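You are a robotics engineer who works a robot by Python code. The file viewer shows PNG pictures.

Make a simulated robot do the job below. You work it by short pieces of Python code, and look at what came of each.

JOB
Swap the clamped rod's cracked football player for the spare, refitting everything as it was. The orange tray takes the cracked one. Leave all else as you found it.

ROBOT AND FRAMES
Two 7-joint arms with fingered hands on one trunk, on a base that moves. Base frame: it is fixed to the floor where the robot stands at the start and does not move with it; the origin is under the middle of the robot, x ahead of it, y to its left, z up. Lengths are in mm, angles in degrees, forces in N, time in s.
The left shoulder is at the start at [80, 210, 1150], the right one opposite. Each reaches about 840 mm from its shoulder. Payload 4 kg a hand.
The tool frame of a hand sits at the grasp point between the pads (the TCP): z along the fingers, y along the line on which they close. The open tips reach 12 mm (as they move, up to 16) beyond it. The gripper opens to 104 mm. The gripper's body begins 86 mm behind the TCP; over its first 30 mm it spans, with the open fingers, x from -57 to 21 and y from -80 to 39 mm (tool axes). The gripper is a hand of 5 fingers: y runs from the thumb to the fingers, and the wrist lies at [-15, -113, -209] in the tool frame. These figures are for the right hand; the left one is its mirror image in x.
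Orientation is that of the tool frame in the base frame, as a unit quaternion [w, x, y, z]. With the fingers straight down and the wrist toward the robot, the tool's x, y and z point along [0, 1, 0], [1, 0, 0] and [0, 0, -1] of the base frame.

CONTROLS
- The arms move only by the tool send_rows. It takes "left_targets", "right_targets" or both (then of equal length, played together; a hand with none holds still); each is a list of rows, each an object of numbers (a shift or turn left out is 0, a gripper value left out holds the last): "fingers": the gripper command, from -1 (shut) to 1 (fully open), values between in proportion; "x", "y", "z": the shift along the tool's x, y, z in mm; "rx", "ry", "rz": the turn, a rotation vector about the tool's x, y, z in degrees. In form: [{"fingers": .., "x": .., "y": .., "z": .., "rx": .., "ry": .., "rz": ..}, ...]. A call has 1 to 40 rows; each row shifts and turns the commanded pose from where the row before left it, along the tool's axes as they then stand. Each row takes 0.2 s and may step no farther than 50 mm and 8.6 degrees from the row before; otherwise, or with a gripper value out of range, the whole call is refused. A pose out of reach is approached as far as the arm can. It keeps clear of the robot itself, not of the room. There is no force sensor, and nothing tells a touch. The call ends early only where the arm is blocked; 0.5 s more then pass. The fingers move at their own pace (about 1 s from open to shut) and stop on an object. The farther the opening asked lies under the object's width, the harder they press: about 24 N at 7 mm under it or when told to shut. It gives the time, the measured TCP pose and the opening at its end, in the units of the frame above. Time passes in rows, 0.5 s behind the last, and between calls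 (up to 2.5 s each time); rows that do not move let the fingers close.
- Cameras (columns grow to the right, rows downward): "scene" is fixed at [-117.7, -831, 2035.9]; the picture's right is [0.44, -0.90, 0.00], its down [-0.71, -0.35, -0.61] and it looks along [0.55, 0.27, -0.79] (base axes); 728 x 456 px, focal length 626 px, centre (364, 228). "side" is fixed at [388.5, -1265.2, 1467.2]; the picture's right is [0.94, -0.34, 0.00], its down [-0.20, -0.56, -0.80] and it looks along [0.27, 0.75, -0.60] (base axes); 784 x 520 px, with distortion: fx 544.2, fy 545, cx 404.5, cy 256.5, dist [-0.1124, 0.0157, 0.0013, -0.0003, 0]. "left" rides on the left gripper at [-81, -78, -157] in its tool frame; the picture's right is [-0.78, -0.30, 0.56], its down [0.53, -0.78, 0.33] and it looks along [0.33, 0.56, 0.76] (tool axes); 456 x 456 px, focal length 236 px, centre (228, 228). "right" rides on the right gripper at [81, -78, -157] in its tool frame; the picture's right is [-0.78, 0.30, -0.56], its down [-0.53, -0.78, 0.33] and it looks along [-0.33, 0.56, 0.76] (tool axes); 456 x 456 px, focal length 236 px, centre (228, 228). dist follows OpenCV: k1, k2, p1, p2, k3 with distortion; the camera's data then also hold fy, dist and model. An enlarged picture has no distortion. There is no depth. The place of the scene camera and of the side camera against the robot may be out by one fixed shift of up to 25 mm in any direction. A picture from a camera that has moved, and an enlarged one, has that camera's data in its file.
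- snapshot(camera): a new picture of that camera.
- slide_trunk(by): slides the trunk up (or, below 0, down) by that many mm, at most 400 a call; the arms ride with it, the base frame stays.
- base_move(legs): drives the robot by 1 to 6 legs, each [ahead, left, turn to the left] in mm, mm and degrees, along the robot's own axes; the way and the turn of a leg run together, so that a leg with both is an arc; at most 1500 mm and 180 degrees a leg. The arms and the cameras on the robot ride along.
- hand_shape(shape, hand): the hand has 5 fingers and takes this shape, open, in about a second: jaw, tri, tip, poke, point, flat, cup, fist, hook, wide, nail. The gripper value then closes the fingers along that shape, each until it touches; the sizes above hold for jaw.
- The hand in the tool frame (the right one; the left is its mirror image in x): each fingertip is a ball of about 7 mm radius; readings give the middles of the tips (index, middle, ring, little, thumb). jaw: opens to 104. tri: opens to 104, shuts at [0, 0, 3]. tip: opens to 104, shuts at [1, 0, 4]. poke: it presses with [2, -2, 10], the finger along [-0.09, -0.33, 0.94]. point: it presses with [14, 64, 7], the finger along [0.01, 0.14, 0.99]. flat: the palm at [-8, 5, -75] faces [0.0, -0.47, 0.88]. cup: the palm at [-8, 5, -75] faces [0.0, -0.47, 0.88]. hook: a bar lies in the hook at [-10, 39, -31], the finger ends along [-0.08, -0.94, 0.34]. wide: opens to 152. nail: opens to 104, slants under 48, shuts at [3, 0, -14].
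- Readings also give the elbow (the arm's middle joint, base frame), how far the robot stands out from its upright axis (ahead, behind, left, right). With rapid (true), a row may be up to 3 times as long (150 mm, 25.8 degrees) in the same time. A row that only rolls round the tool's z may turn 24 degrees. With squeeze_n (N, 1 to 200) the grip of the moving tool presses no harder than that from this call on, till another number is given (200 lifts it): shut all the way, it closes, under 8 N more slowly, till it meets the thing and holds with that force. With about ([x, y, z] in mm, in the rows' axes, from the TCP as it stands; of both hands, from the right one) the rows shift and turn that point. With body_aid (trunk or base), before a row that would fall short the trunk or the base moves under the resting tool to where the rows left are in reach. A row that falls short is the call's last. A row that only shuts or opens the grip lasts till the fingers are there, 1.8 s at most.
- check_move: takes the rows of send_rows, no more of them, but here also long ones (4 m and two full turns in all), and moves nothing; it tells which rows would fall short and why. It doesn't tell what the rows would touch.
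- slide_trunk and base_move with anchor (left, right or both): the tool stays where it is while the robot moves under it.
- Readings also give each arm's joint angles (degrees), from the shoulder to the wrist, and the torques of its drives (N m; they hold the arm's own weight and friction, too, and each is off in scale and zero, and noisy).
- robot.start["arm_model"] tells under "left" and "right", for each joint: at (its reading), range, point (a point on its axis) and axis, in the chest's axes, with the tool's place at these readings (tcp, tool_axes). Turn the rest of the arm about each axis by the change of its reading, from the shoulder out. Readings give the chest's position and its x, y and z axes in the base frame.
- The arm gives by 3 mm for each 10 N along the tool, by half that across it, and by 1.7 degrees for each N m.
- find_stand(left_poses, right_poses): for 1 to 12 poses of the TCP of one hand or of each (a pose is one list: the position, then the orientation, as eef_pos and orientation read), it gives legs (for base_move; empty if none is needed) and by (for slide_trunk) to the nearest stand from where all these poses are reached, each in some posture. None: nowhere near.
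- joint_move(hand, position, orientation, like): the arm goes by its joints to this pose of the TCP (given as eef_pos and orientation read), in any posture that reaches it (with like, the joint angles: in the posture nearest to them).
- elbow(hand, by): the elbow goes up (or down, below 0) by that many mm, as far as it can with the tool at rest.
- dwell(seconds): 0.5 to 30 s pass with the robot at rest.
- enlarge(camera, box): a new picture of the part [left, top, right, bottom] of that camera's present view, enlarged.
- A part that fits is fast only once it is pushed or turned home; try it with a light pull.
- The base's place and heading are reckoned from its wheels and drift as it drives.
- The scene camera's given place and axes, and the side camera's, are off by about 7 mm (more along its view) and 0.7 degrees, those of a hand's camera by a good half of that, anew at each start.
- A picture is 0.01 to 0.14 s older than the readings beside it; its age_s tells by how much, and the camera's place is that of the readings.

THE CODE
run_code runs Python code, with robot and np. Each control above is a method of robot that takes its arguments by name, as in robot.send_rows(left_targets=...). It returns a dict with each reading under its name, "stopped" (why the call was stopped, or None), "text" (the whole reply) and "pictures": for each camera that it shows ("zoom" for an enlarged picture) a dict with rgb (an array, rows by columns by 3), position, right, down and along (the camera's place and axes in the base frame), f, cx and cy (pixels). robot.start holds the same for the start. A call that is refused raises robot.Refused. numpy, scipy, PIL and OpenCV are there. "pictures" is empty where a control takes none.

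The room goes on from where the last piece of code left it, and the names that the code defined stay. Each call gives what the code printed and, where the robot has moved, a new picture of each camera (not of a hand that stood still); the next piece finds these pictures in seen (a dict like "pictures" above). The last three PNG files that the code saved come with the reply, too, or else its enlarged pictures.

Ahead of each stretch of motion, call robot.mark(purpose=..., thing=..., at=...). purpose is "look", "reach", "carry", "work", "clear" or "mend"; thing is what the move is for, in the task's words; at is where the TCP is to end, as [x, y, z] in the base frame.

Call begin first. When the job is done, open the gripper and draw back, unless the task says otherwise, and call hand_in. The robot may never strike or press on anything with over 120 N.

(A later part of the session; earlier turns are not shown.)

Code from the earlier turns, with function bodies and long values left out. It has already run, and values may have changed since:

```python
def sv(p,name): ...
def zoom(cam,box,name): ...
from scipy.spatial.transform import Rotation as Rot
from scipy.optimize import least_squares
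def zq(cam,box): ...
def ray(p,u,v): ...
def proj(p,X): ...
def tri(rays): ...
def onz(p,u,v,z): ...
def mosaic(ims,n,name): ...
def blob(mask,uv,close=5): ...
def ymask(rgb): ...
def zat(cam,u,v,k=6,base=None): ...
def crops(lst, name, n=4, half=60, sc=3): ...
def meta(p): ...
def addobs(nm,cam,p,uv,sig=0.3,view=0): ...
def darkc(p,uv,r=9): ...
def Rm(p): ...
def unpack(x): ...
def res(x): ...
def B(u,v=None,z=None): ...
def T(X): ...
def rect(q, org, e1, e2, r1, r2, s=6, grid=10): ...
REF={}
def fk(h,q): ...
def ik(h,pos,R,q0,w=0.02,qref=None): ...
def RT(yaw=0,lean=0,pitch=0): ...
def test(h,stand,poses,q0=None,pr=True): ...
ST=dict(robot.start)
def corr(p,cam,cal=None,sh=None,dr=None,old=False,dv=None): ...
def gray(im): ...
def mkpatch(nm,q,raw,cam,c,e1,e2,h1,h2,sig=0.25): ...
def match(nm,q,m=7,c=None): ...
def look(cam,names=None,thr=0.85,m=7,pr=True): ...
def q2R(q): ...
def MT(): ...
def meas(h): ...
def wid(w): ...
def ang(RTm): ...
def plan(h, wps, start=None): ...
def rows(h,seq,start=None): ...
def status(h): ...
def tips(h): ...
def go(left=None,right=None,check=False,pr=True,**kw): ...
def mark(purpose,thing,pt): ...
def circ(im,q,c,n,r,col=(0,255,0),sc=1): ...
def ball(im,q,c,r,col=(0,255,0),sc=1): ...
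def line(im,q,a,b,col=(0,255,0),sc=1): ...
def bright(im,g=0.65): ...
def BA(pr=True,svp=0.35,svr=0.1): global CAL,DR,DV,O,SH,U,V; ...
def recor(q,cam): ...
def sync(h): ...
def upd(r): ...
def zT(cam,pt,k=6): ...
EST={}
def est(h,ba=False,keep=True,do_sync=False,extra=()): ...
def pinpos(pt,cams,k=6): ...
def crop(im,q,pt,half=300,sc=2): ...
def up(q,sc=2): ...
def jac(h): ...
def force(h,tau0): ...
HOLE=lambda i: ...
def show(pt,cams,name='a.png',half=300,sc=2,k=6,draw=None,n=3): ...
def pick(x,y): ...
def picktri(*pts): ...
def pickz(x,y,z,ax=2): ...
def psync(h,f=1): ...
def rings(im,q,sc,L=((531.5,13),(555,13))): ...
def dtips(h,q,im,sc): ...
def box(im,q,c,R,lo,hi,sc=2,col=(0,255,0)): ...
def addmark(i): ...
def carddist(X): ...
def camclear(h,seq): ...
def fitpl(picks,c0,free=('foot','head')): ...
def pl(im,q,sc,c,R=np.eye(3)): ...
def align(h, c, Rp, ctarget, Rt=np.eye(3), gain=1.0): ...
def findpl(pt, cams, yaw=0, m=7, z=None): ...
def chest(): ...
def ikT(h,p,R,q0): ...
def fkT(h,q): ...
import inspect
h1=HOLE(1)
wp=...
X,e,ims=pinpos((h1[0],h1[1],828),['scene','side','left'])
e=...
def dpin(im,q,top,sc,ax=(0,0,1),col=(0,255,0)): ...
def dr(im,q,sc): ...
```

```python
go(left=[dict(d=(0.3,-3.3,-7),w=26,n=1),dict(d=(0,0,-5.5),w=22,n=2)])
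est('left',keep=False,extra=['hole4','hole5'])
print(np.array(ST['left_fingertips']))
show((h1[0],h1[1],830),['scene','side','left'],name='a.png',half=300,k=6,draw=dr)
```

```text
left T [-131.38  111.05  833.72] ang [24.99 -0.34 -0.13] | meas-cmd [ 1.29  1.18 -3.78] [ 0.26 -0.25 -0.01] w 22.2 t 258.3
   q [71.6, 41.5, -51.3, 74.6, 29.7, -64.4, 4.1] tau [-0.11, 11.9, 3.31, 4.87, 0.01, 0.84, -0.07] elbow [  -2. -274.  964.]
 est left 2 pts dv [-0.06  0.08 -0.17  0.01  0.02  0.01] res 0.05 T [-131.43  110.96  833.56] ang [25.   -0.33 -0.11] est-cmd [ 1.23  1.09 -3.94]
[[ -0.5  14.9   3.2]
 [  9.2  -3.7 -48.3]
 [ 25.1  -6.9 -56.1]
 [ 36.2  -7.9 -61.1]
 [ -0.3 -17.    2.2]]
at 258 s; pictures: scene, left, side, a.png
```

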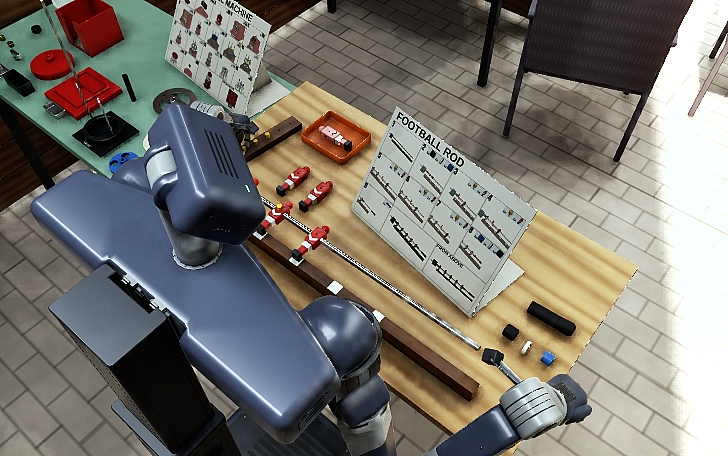

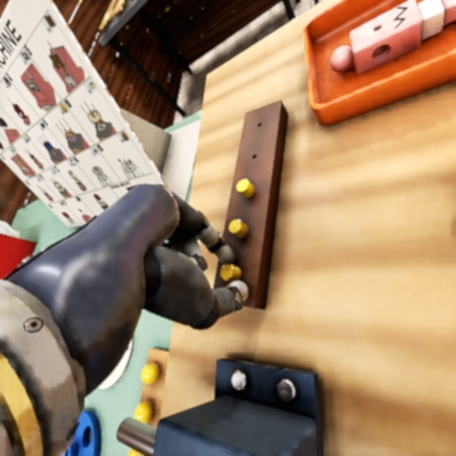

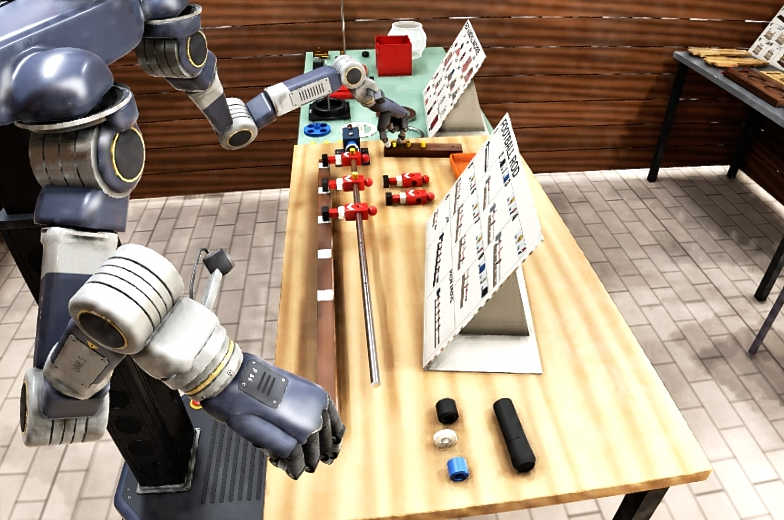

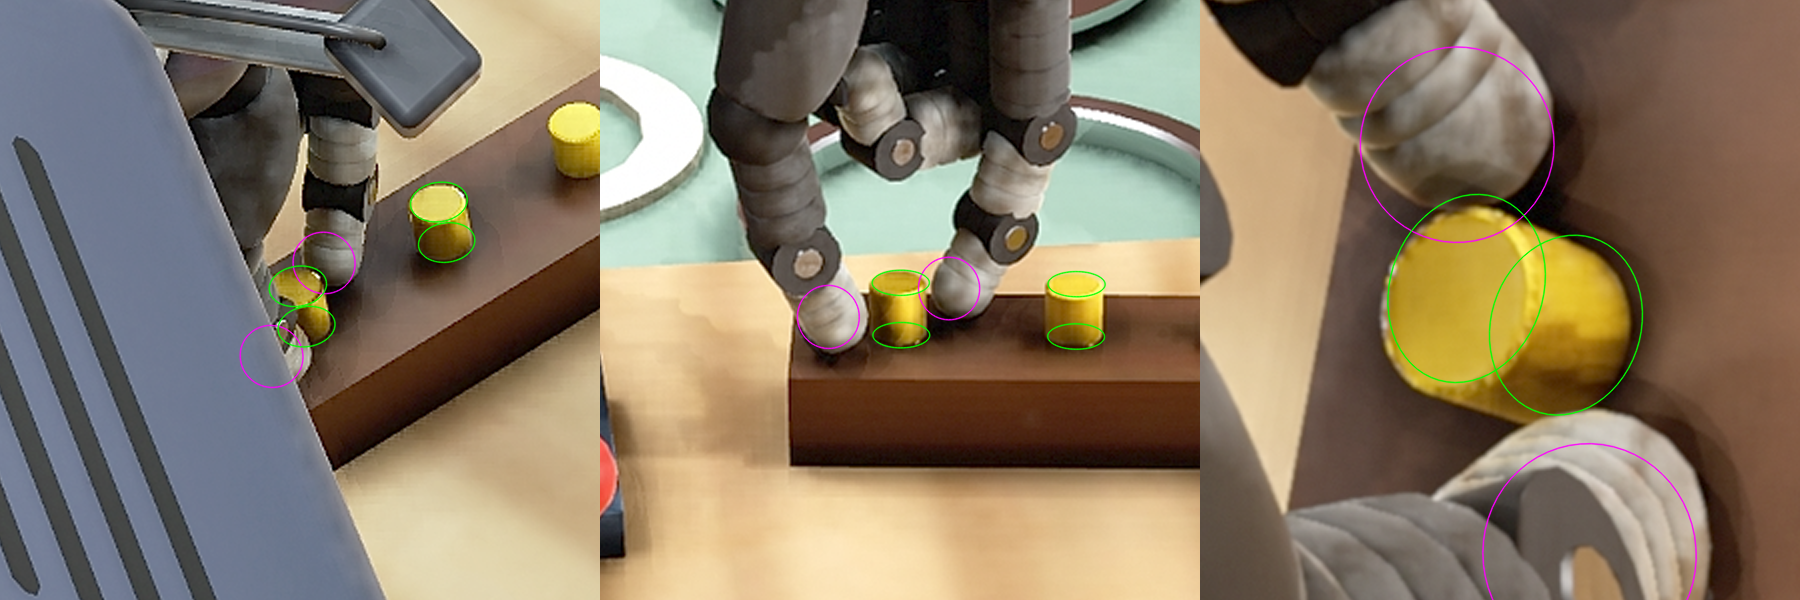

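```python
go(left=[dict(d=(-1.9,0.9,-0.3),w=19,n=2),dict(w=0,n=1),dict(n=4)],squeeze_n=12)
est('left',keep=False,extra=['hole4','hole5'])
print(np.array(ST['left_fingertips']))
show((h1[0],h1[1],830),['scene','side','left'],name='a.png',half=300,k=6,draw=dr)
```

```text
left T [-134.07  112.48  833.02] ang [24.99 -0.34 -0.13] | meas-cmd [ 0.5   1.71 -4.18] [ 0.26 -0.25 -0.01] w 9.6 t 260.7
   q [71.4, 41.8, -51.1, 74.0, 30.0, -64.2, 3.8] tau [0.48, 11.4, 3.03, 4.97, -0.12, 0.77, 0.02] elbow [  -4. -274.  967.]
 est left 2 pts dv [ 0.9   0.49  0.96  0.   -0.05  0.04] res 0.10 T [-134.73  113.26  833.96] ang [25.03 -0.35 -0.17] est-cmd [-0.17  2.49 -3.24]
[[ -1.1  10.3   4.4]
 [  8.3  -2.6 -56.9]
 [ 24.8  -6.2 -63.8]
 [ 35.2  -7.6 -69.4]
 [ -0.1 -13.1   3.3]]
at 261 s; pictures: scene, left, side, a.png
```

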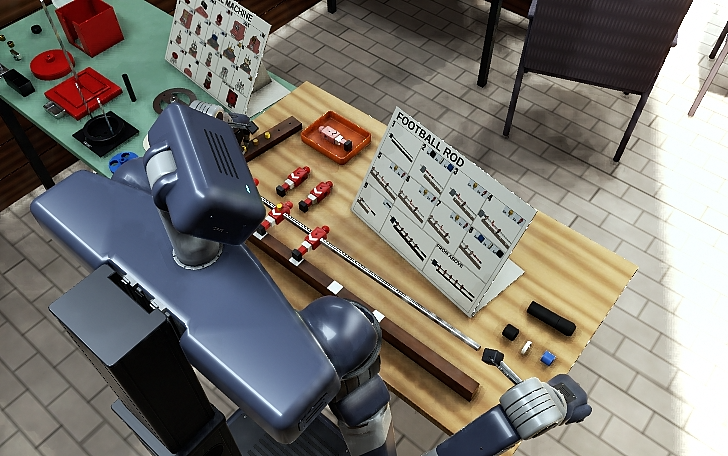

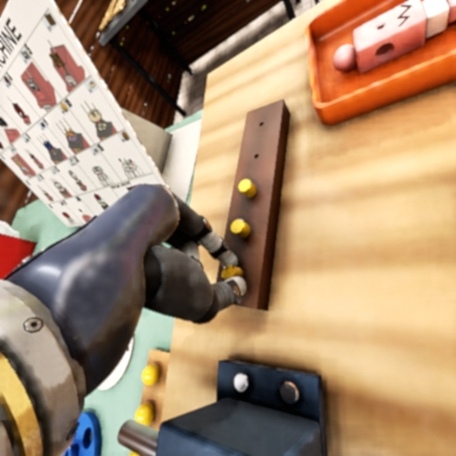

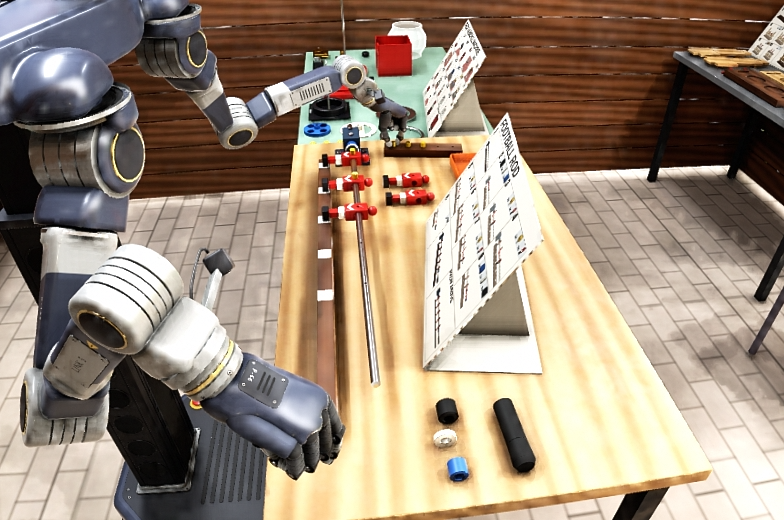

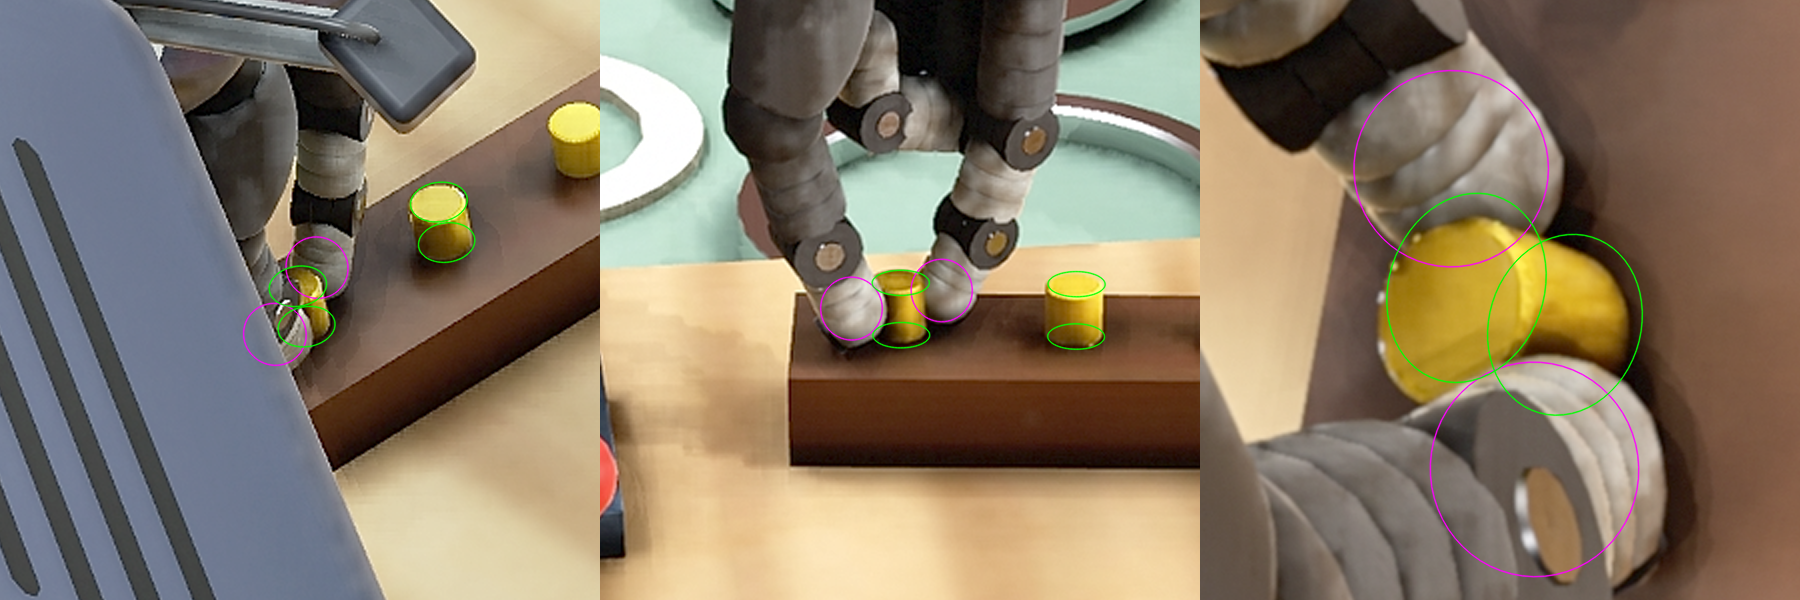

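```python
mark('carry','pin for the spare player',(240,0,883))
wp=[dict(d=(0,0,8),n=2),dict(d=(0,0,22),n=3),dict(p=(-105,106,900),R=RT(23),n=2),dict(p=(-30,88,925),R=RT(18),n=2),dict(p=(205,12,930),R=RT(2),n=7),dict(p=(240,0,922),R=RT(0),n=2),dict(p=(240,0,912),n=2)]
print(camclear('left',plan('left',wp)))
go(left=wp)
est('left',keep=False)
print(np.array(ST['left_fingertips']))
o=findpl((240,0,859),['scene','left'])
show((240,0,885),['scene','side','left'],name='a.png',half=300,k=6,draw=lambda im,q,sc:circ(im,q,(240,0.3,872.2),(0,0,1),2.6,(0,255,0),sc))
```

```text
[274. 275. 278. 280. 283. 280. 278. 266. 260. 237. 213. 193. 177. 165. 160. 161. 161. 161. 159. 156.]
left T [238.43   1.56 910.42] ang [-0.26 -0.23 -0.11] | meas-cmd [-1.57  1.56 -1.58] [ 0.11 -0.23 -0.26] w 9.4 t 265.8
   q [61.2, 20.5, -81.0, 128.5, 5.5, -96.7, 28.0] tau [0.52, 3.22, 1.35, 4.7, -0.41, 0.69, -0.02] elbow [  80. -288.  917.]
 est left 4 pts dv [-0.31 -0.76 -0.33 -0.03 -0.   -0.05] res 0.04 T [239.23   1.45 910.07] ang [-0.32 -0.26 -0.12] est-cmd [-0.77  1.45 -1.93]
[[ -0.5  11.1   3.9]
 [  7.7  -2.1 -58.9]
 [ 24.9  -3.8 -64.6]
 [ 36.4  -5.4 -69.8]
 [  0.3 -13.1   2. ]]
  scene 0.99 [239.95   0.34 859.  ]
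  left 0.99 [239.74   0.35 859.  ]
  tri [239.59   0.57 858.46] [0.08 0.08]
at 266 s; pictures: scene, left, side, a.png
```

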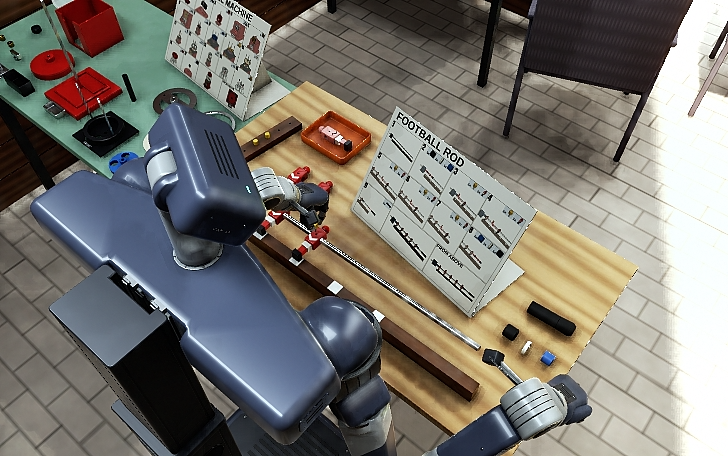

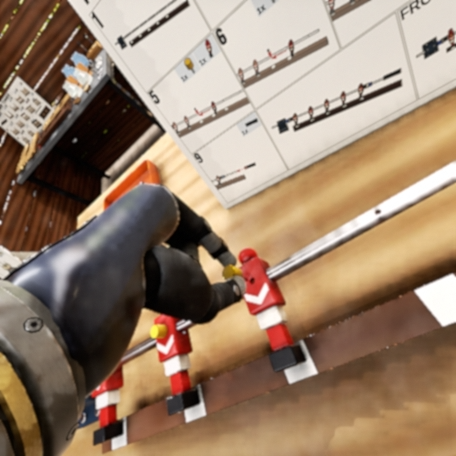

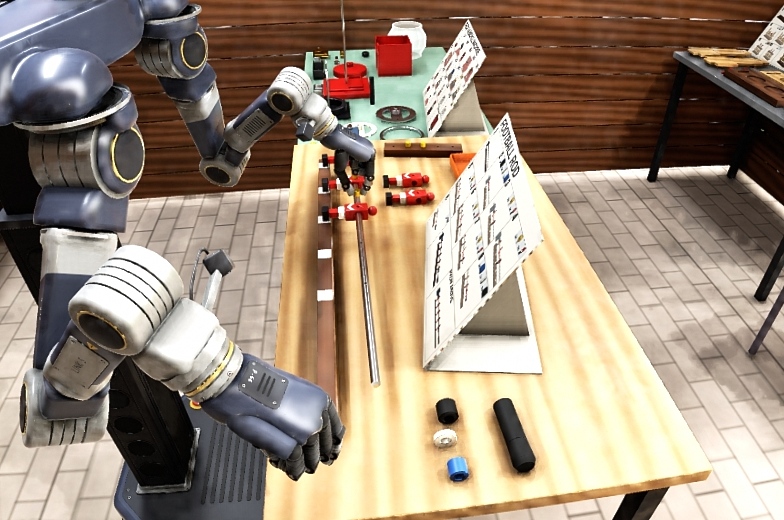

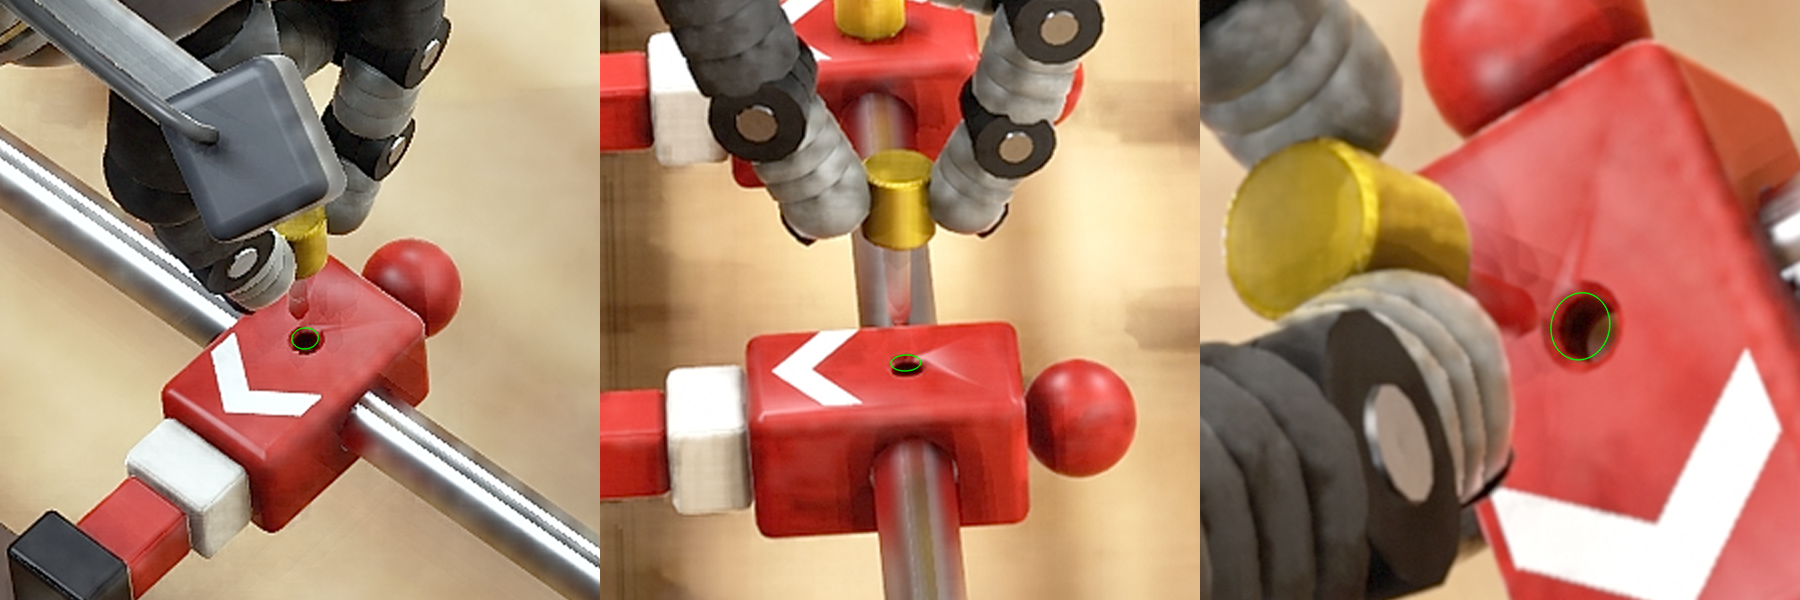

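```python
show((239,0,892),['scene','side','left'],name='a.png',half=330,k=6,sc=4)
```

```text
at 266 s; pictures: a.png
```

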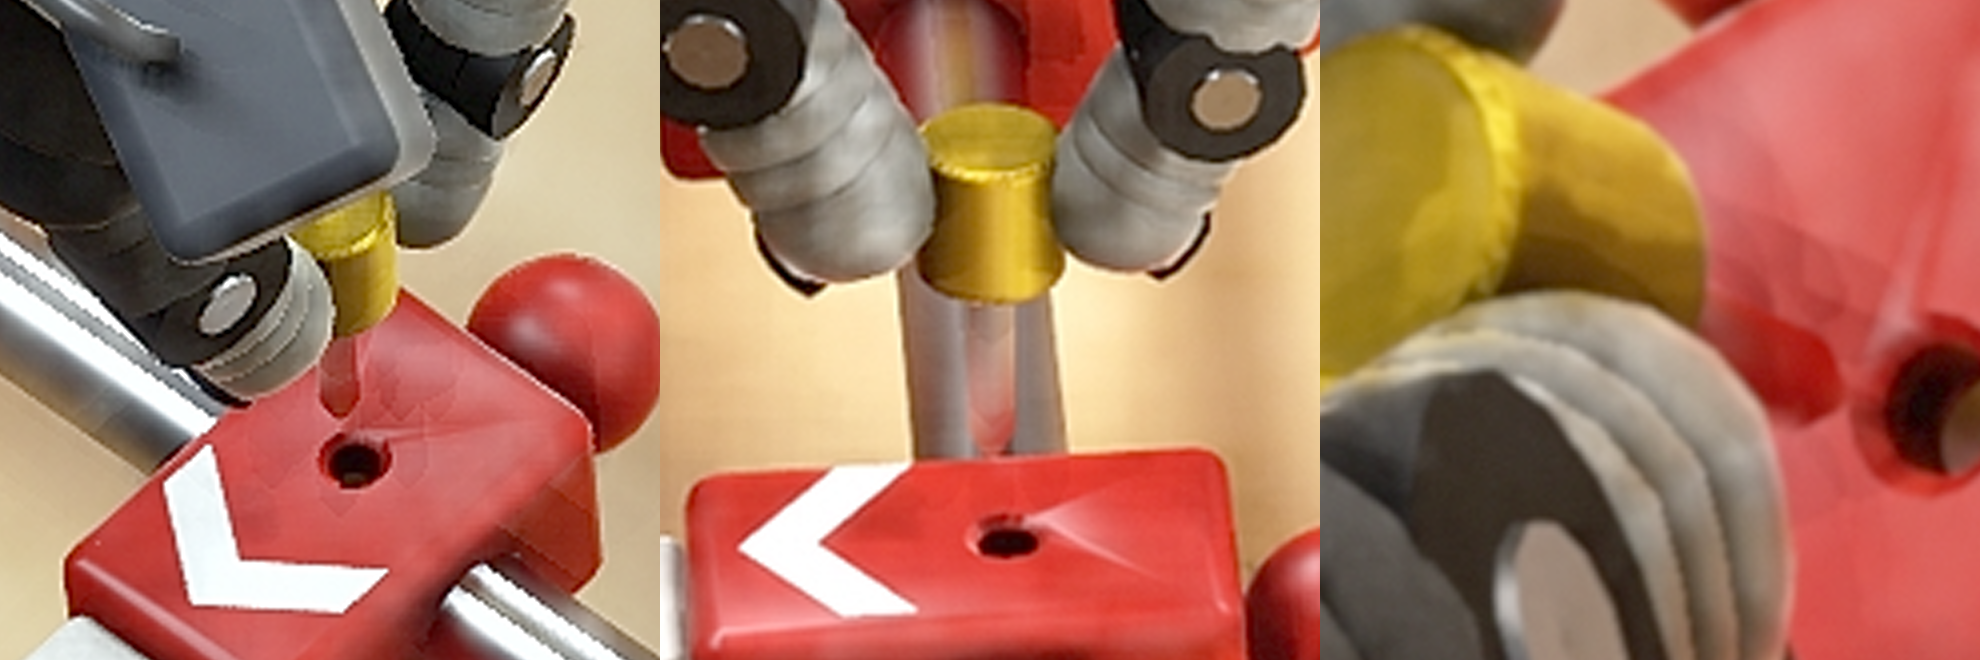

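```python
def dpin2(im,q,tip,ax,sc,col=(0,255,0)):
    ax=np.array(ax,float)/np.linalg.norm(ax); tip=np.array(tip,float)
    circ(im,q,tip+31*ax,ax,6.5,col,sc); circ(im,q,tip+18*ax,ax,6.5,col,sc); circ(im,q,tip+2*ax,ax,2,col,sc); circ(im,q,tip,ax,1,col,sc)
    d=T(q['position'])-tip; s=np.cross(ax,d); s/=np.linalg.norm(s)
    for g in(-1,1):
        line(im,q,tip+2*ax+2*g*s,tip+18*ax+2*g*s,col,sc); line(im,q,tip+18*ax+6.5*g*s,tip+31*ax+6.5*g*s,col,sc)
def fitpin(obs,tip0):
    # obs: (height over the tip, ray)
    def f(x):
        ax=np.array([x[3],x[4],1]); ax/=np.linalg.norm(ax); r=[]
        for hgt,(o,d) in obs:
            X=B(x[:3]+hgt*ax)-o; r+=list(X-d*(X@d)/(d@d))
        return np.array(r)
    s=least_squares(f,list(tip0)+[0,0]); x=s.x; ax=np.array([x[3],x[4],1]); ax/=np.linalg.norm(ax)
    print('tip',x[:3],'lean of head toward u,v (deg)',np.degrees(np.arctan(x[3:])),'res',np.round(np.linalg.norm(s.fun.reshape(-1,3),axis=1),2))
    return x[:3],ax
obs=[(0,pick(994,447)),(0,pick(340,413)),(0,pick(1822,398)),(31,pick(990,139))]
hole=picktri((354,458),(1003,535),(1938,404))
show((240,0,885),['scene','side','left'],name='b.png',half=300,k=6)
obs.append((31,pick(1299,229)))
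tip,ax=fitpin(obs,(238,0,880))
show((239,0,895),['scene','side','left'],name='a.png',half=330,k=6,sc=3,draw=lambda im,q,sc:dpin2(im,q,tip,ax,sc))
```

```text
tri [240.38   0.12 872.15] [0.17 0.13 0.05]
tip [239.46  -0.48 880.1 ] lean of head toward u,v (deg) [-0.46  2.26] res [0.38 0.38 0.19 0.15 0.17]
at 266 s; pictures: b.png, a.png
```

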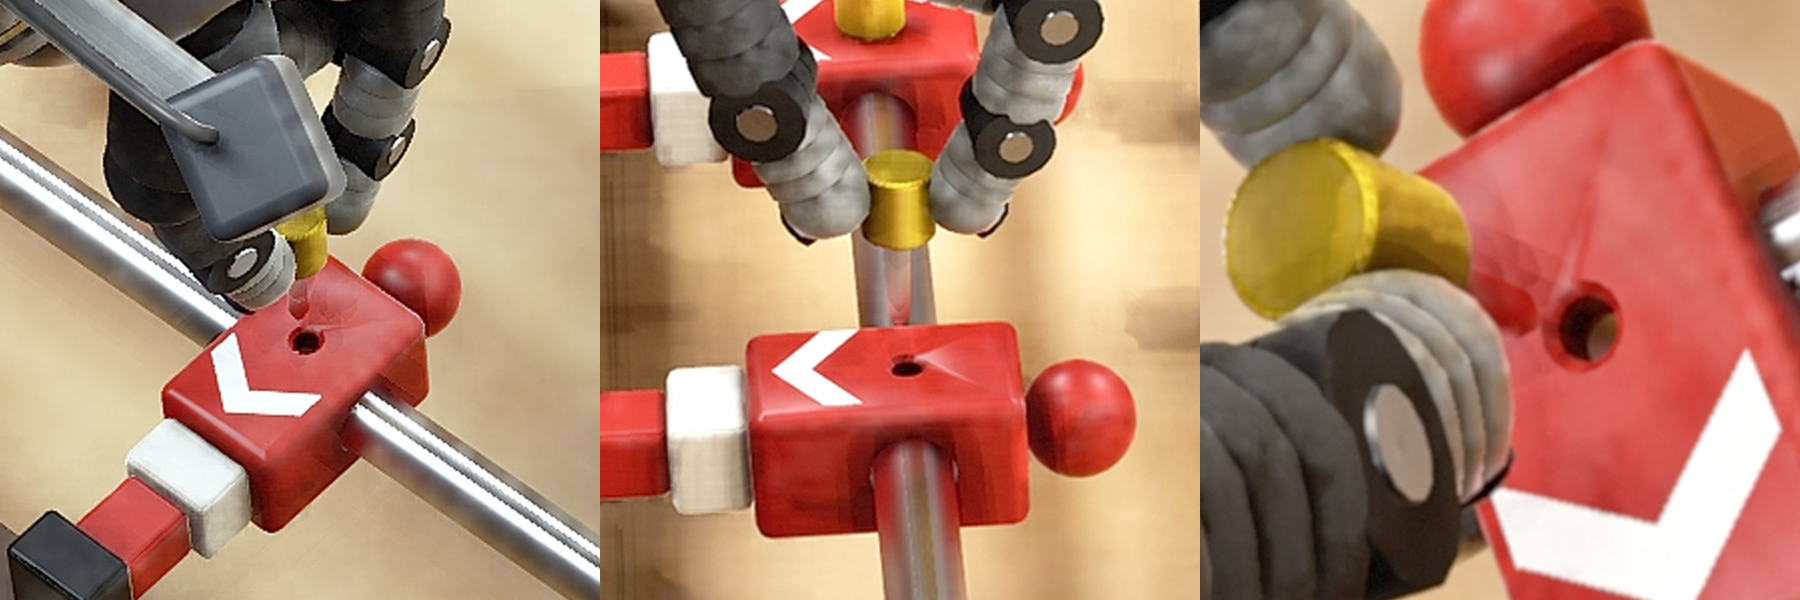

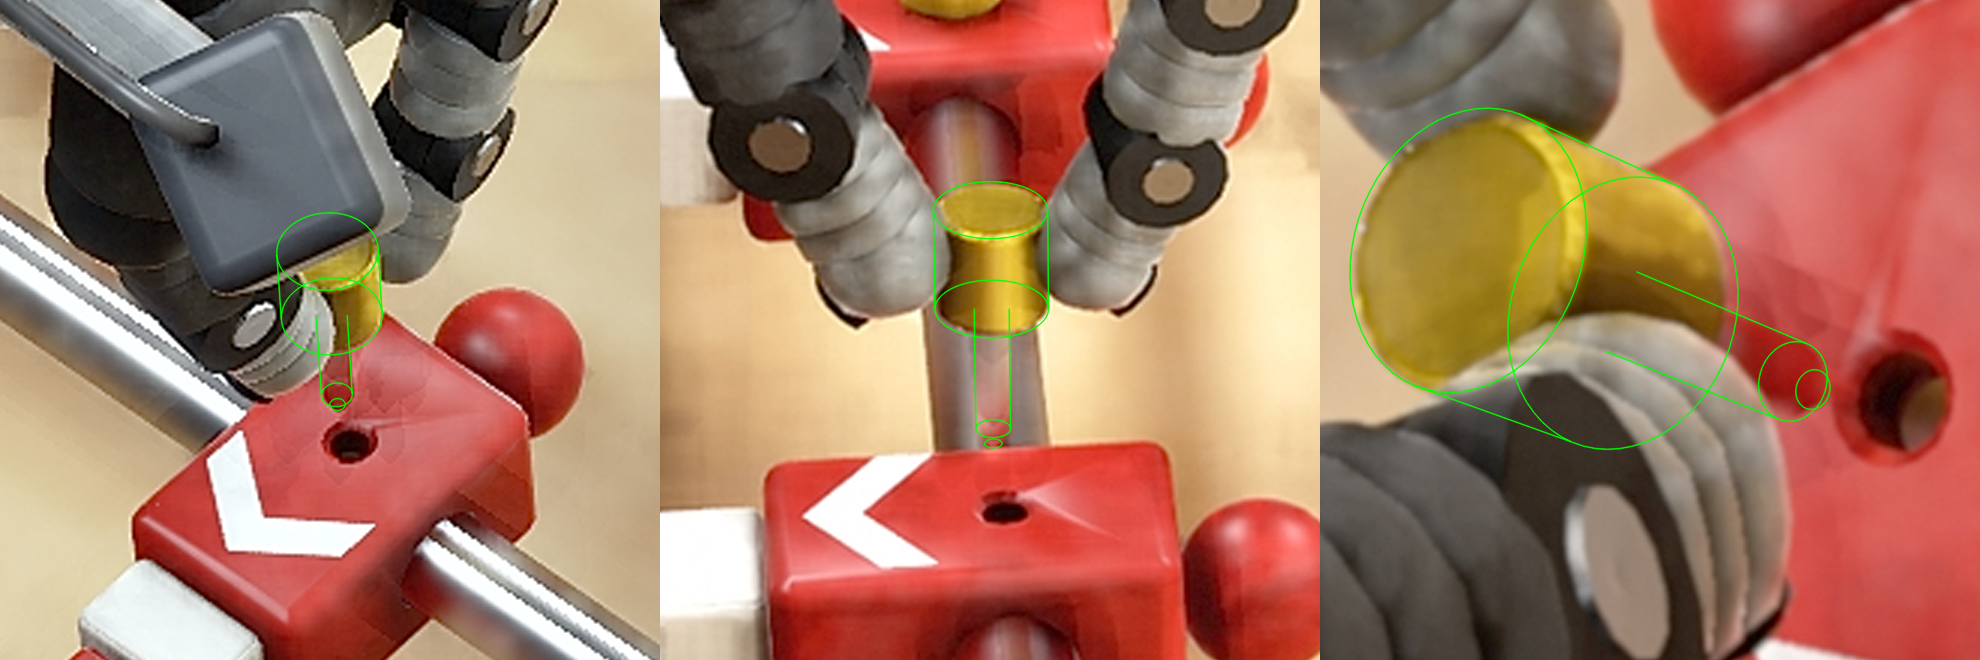

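```python
def Rax(ax):
    v=np.cross([0,0,1.],ax); return Rot.from_rotvec(v/np.linalg.norm(v)*np.arcsin(np.linalg.norm(v))).as_matrix()
pc,Rc=align('left',tip,Rax(ax),(hole[0]-0.1,hole[1],874.3))
print(pc,ang(Rc))
go(left=[dict(p=pc,R=Rc,n=2)])
est('left',keep=False); tau0=list(ST['left_joint torques'])
tipP=np.array([hole[0]-0.1,hole[1],874.3])
show((240,0,882),['scene','side','left'],name='a.png',half=330,k=6,sc=3)
```

```text
[241.07  -0.6  906.27] [ 0.01  0.46 -2.26]
left T [240.02   0.48 904.22] ang [-0.42  0.03 -2.36] | meas-cmd [-1.05  1.08 -2.05] [ 0.1  -0.43 -0.43] w 9.4 t 266.7
   q [69.3, 16.5, -89.1, 129.1, 0.8, -92.7, 25.4] tau [0.19, 2.33, 1.49, 3.88, -0.41, 0.76, 0.04] elbow [  96. -307.  911.]
 est left 4 pts dv [-0.05  0.02  0.37 -0.02 -0.   -0.04] res 0.03 T [240.     0.45 904.57] ang [-0.46  0.02 -2.37] est-cmd [-1.07  1.04 -1.69]
at 267 s; pictures: scene, left, side, a.png
```

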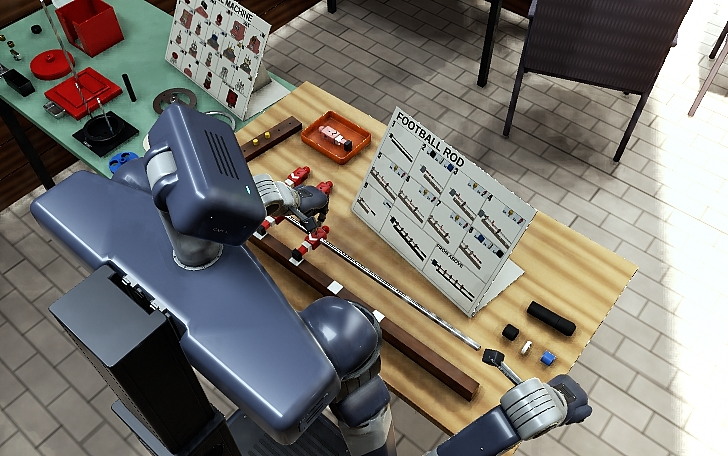

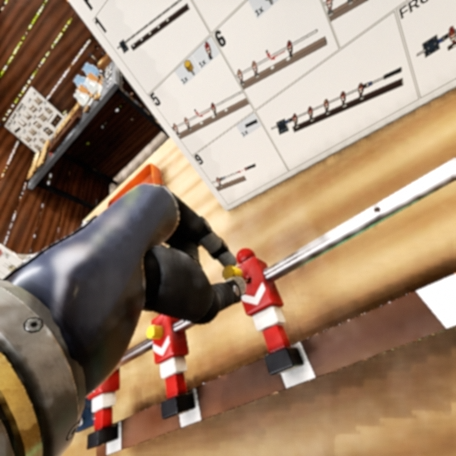

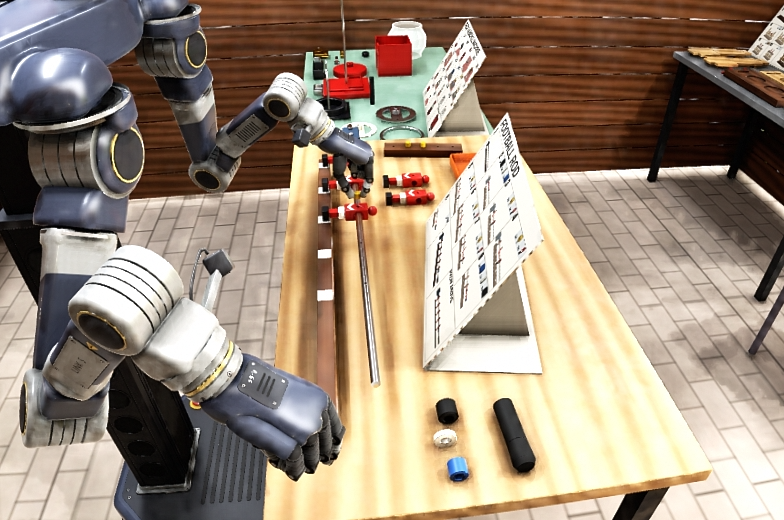

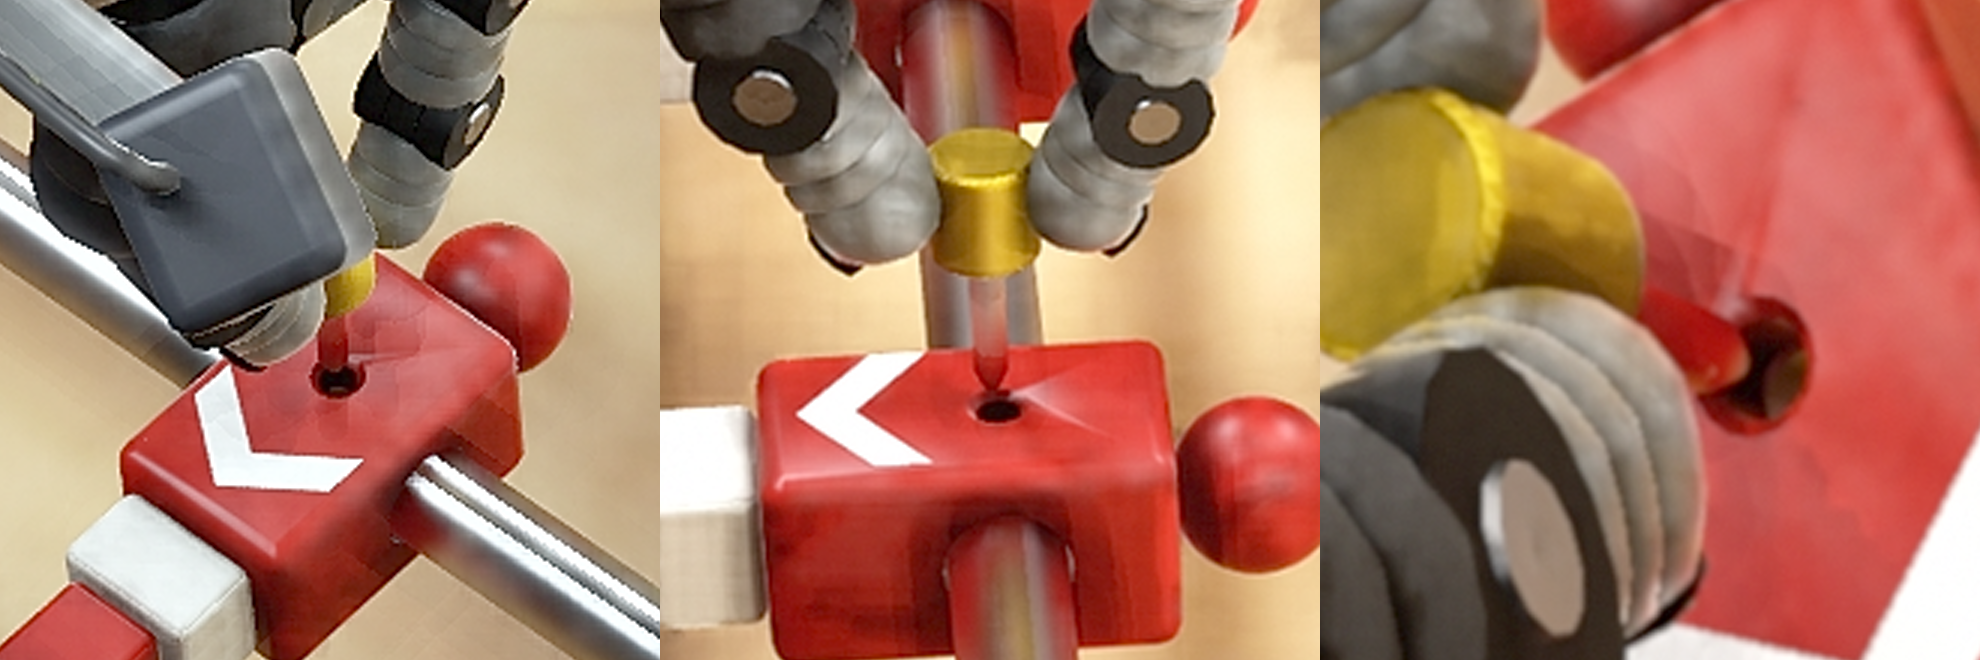

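```python
t2=picktri((336,374),(993,391),(1735,368))
mark('work','pin for the spare player',(240,0,883))
go(left=[dict(d=(0.1,0.2,-13),n=5)])
print('F',MT().T@force('left',tau0))
est('left',keep=False)
show((240,0,878),['scene','side','left'],name='a.png',half=330,k=6,sc=3)
```

```text
tri [240.24  -0.19 873.71] [0.47 0.21 0.3 ]
left T [240.59   0.21 892.22] ang [-0.19  0.1  -2.27] | meas-cmd [-0.57  0.6  -1.05] [ 0.02 -0.36 -0.2 ] w 9.8 t 268.2
   q [77.6, 15.8, -97.5, 128.0, -0.2, -89.4, 25.3] tau [0.61, 2.16, 0.85, 4.34, -0.21, 0.52, 0.0] elbow [  94. -322.  912.]
F [2.24 0.53 1.02]
 est left 4 pts dv [ 0.75 -0.23  0.55 -0.04 -0.02 -0.04] res 0.04 T [240.65   1.02 892.74] ang [-0.23  0.07 -2.31] est-cmd [-0.52  1.41 -0.52]
at 268 s; pictures: scene, left, side, a.png
```

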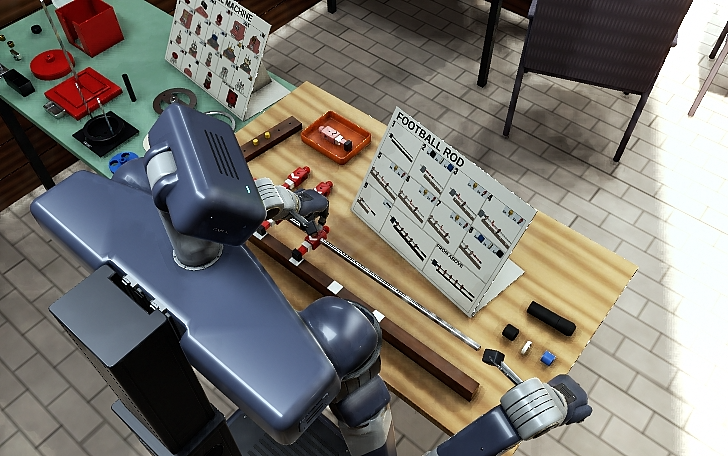

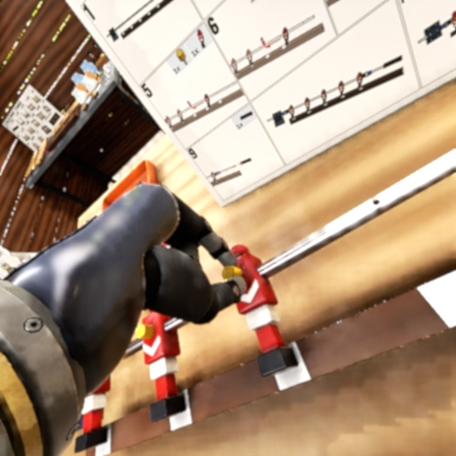

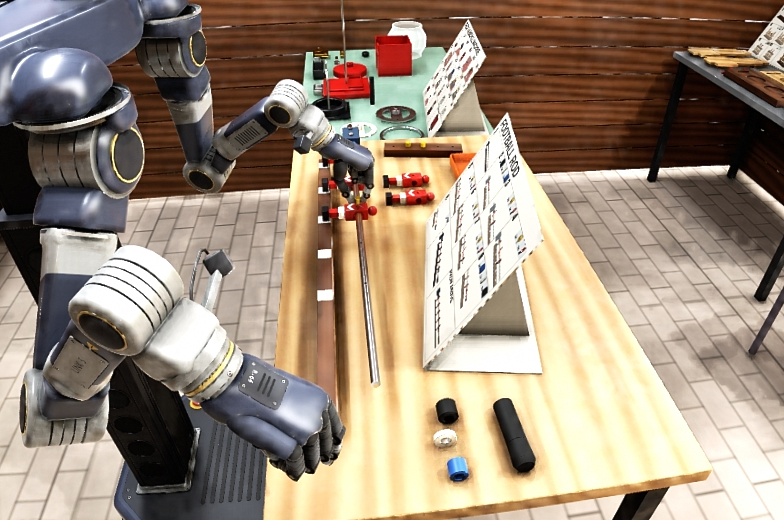

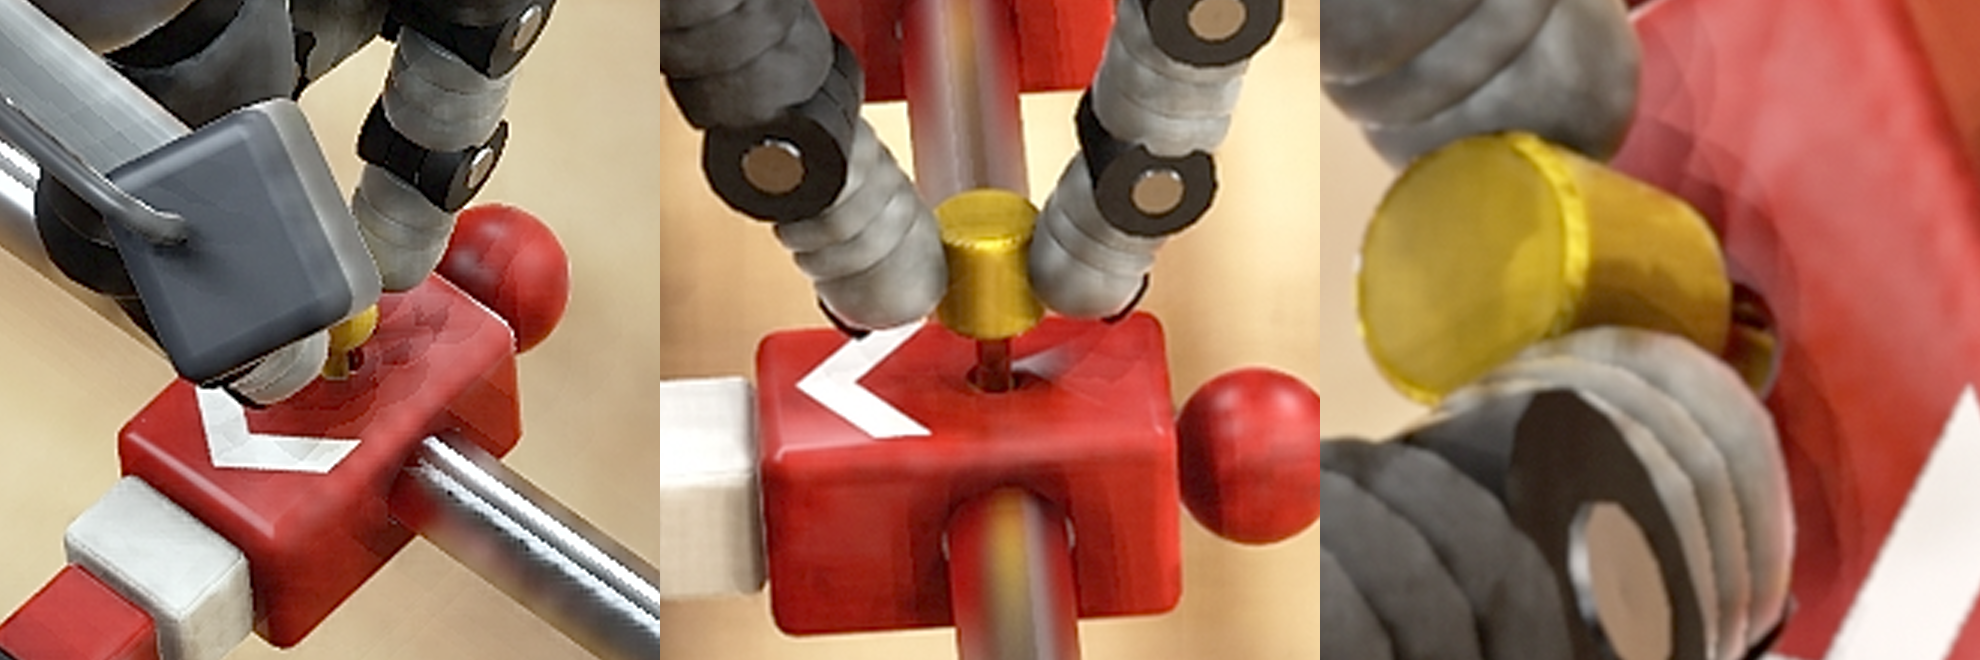

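```python
tau1=list(ST['left_joint torques'])
go(left=[dict(d=(-0.2,0,-11),n=5)])
print('F',MT().T@force('left',tau1))
est('left',keep=False)
def dseat(u):
    return lambda im,q,sc: dpin(im,q,(u,0.2,885.3),sc)
show((240,0,878),['scene','side','left'],name='a.png',half=330,k=6,sc=3,draw=dseat(240.1))
```

```text
left T [242.41   1.24 884.12] ang [-0.35  0.05 -2.52] | meas-cmd [1.44 1.63 1.85] [ 0.27 -0.41 -0.36] w 9.3 t 269.5
   q [82.1, 17.3, -103.3, 127.3, -0.2, -86.9, 27.2] tau [0.89, 2.35, 0.58, 1.63, -0.04, -0.54, -0.09] elbow [  88. -326.  914.]
F [ 0.53 -0.87 -7.49]
 est left 4 pts dv [ 1.1   0.68 -0.26 -0.06 -0.01  0.02] res 0.09 T [241.53   2.16 883.83] ang [-0.33 -0.01 -2.54] est-cmd [0.56 2.55 1.56]
at 270 s; pictures: scene, left, side, a.png
```

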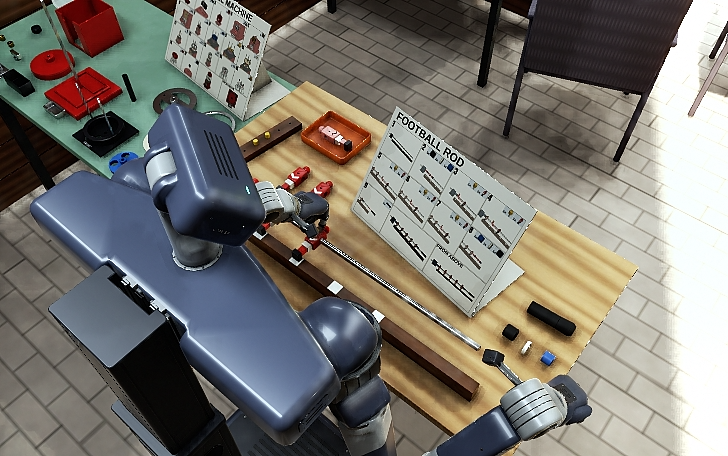

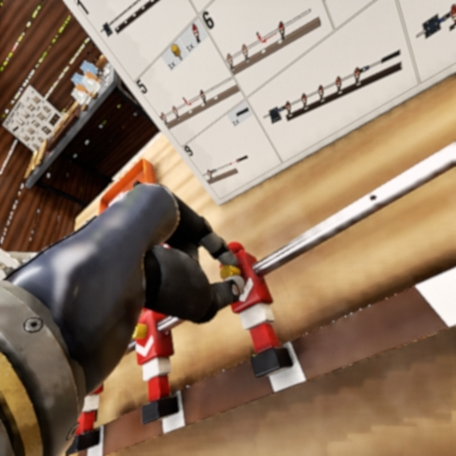

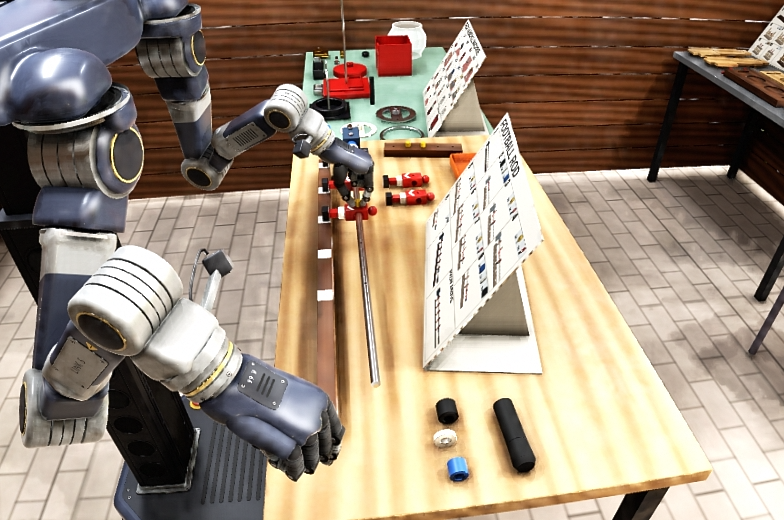

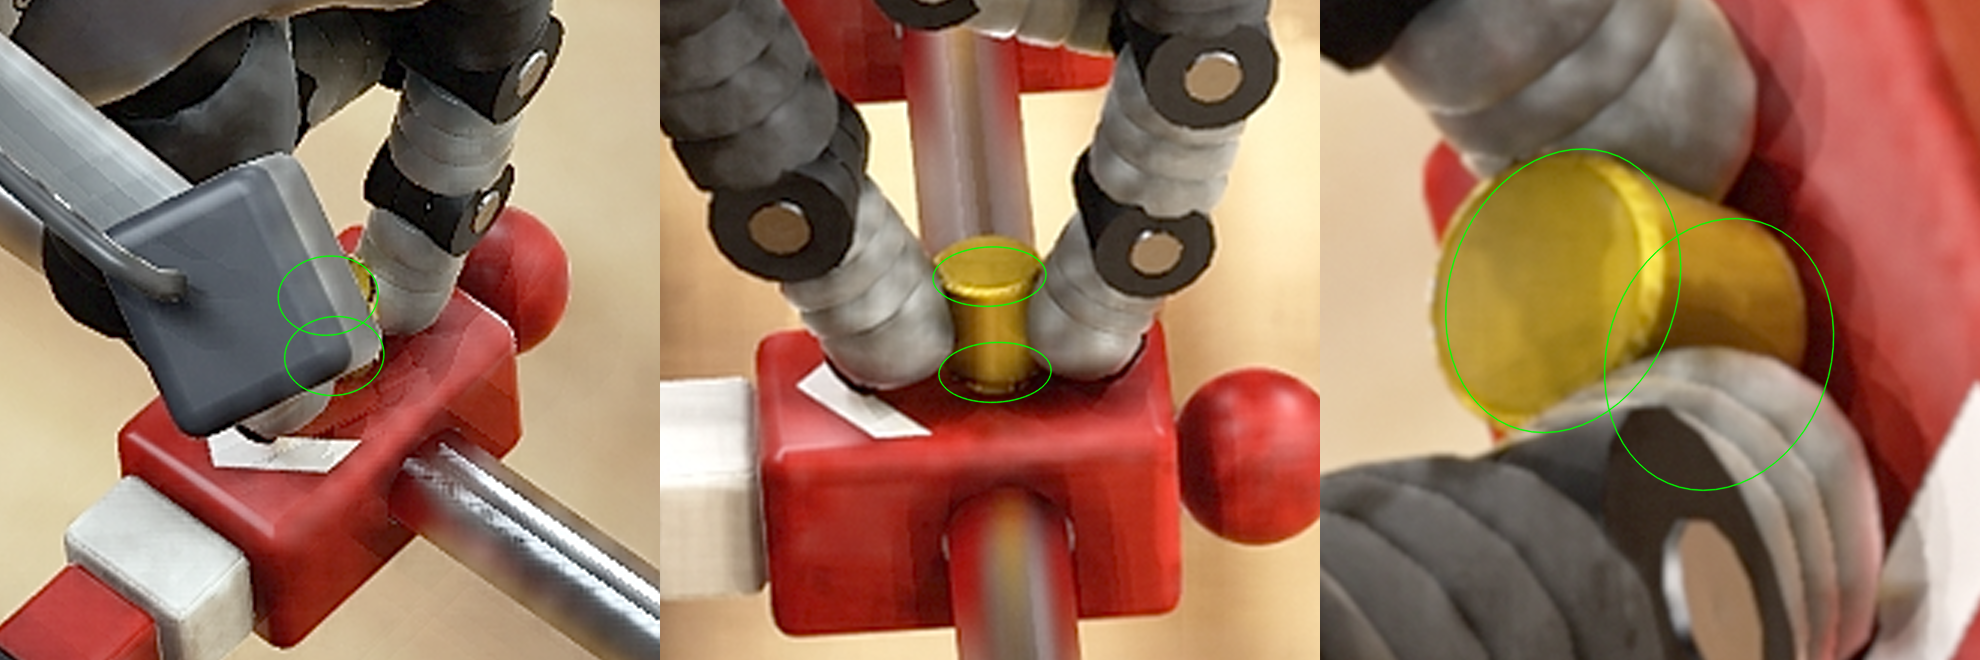

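```python
def cmpside(key,u,name='a.png',cam='side'):
    q0=recor(REF[key,cam],cam); q1=zT(cam,(u,0,872),6)
    ims=[rect(q,(u,0,0),(0,1,0),(0,0,1),(-35,35),(835,900),12,5) for q in(q0,q1)]
    mosaic(ims,2,name)
cmpside('p3',240)
```

```text
at 270 s; pictures: a.png
```

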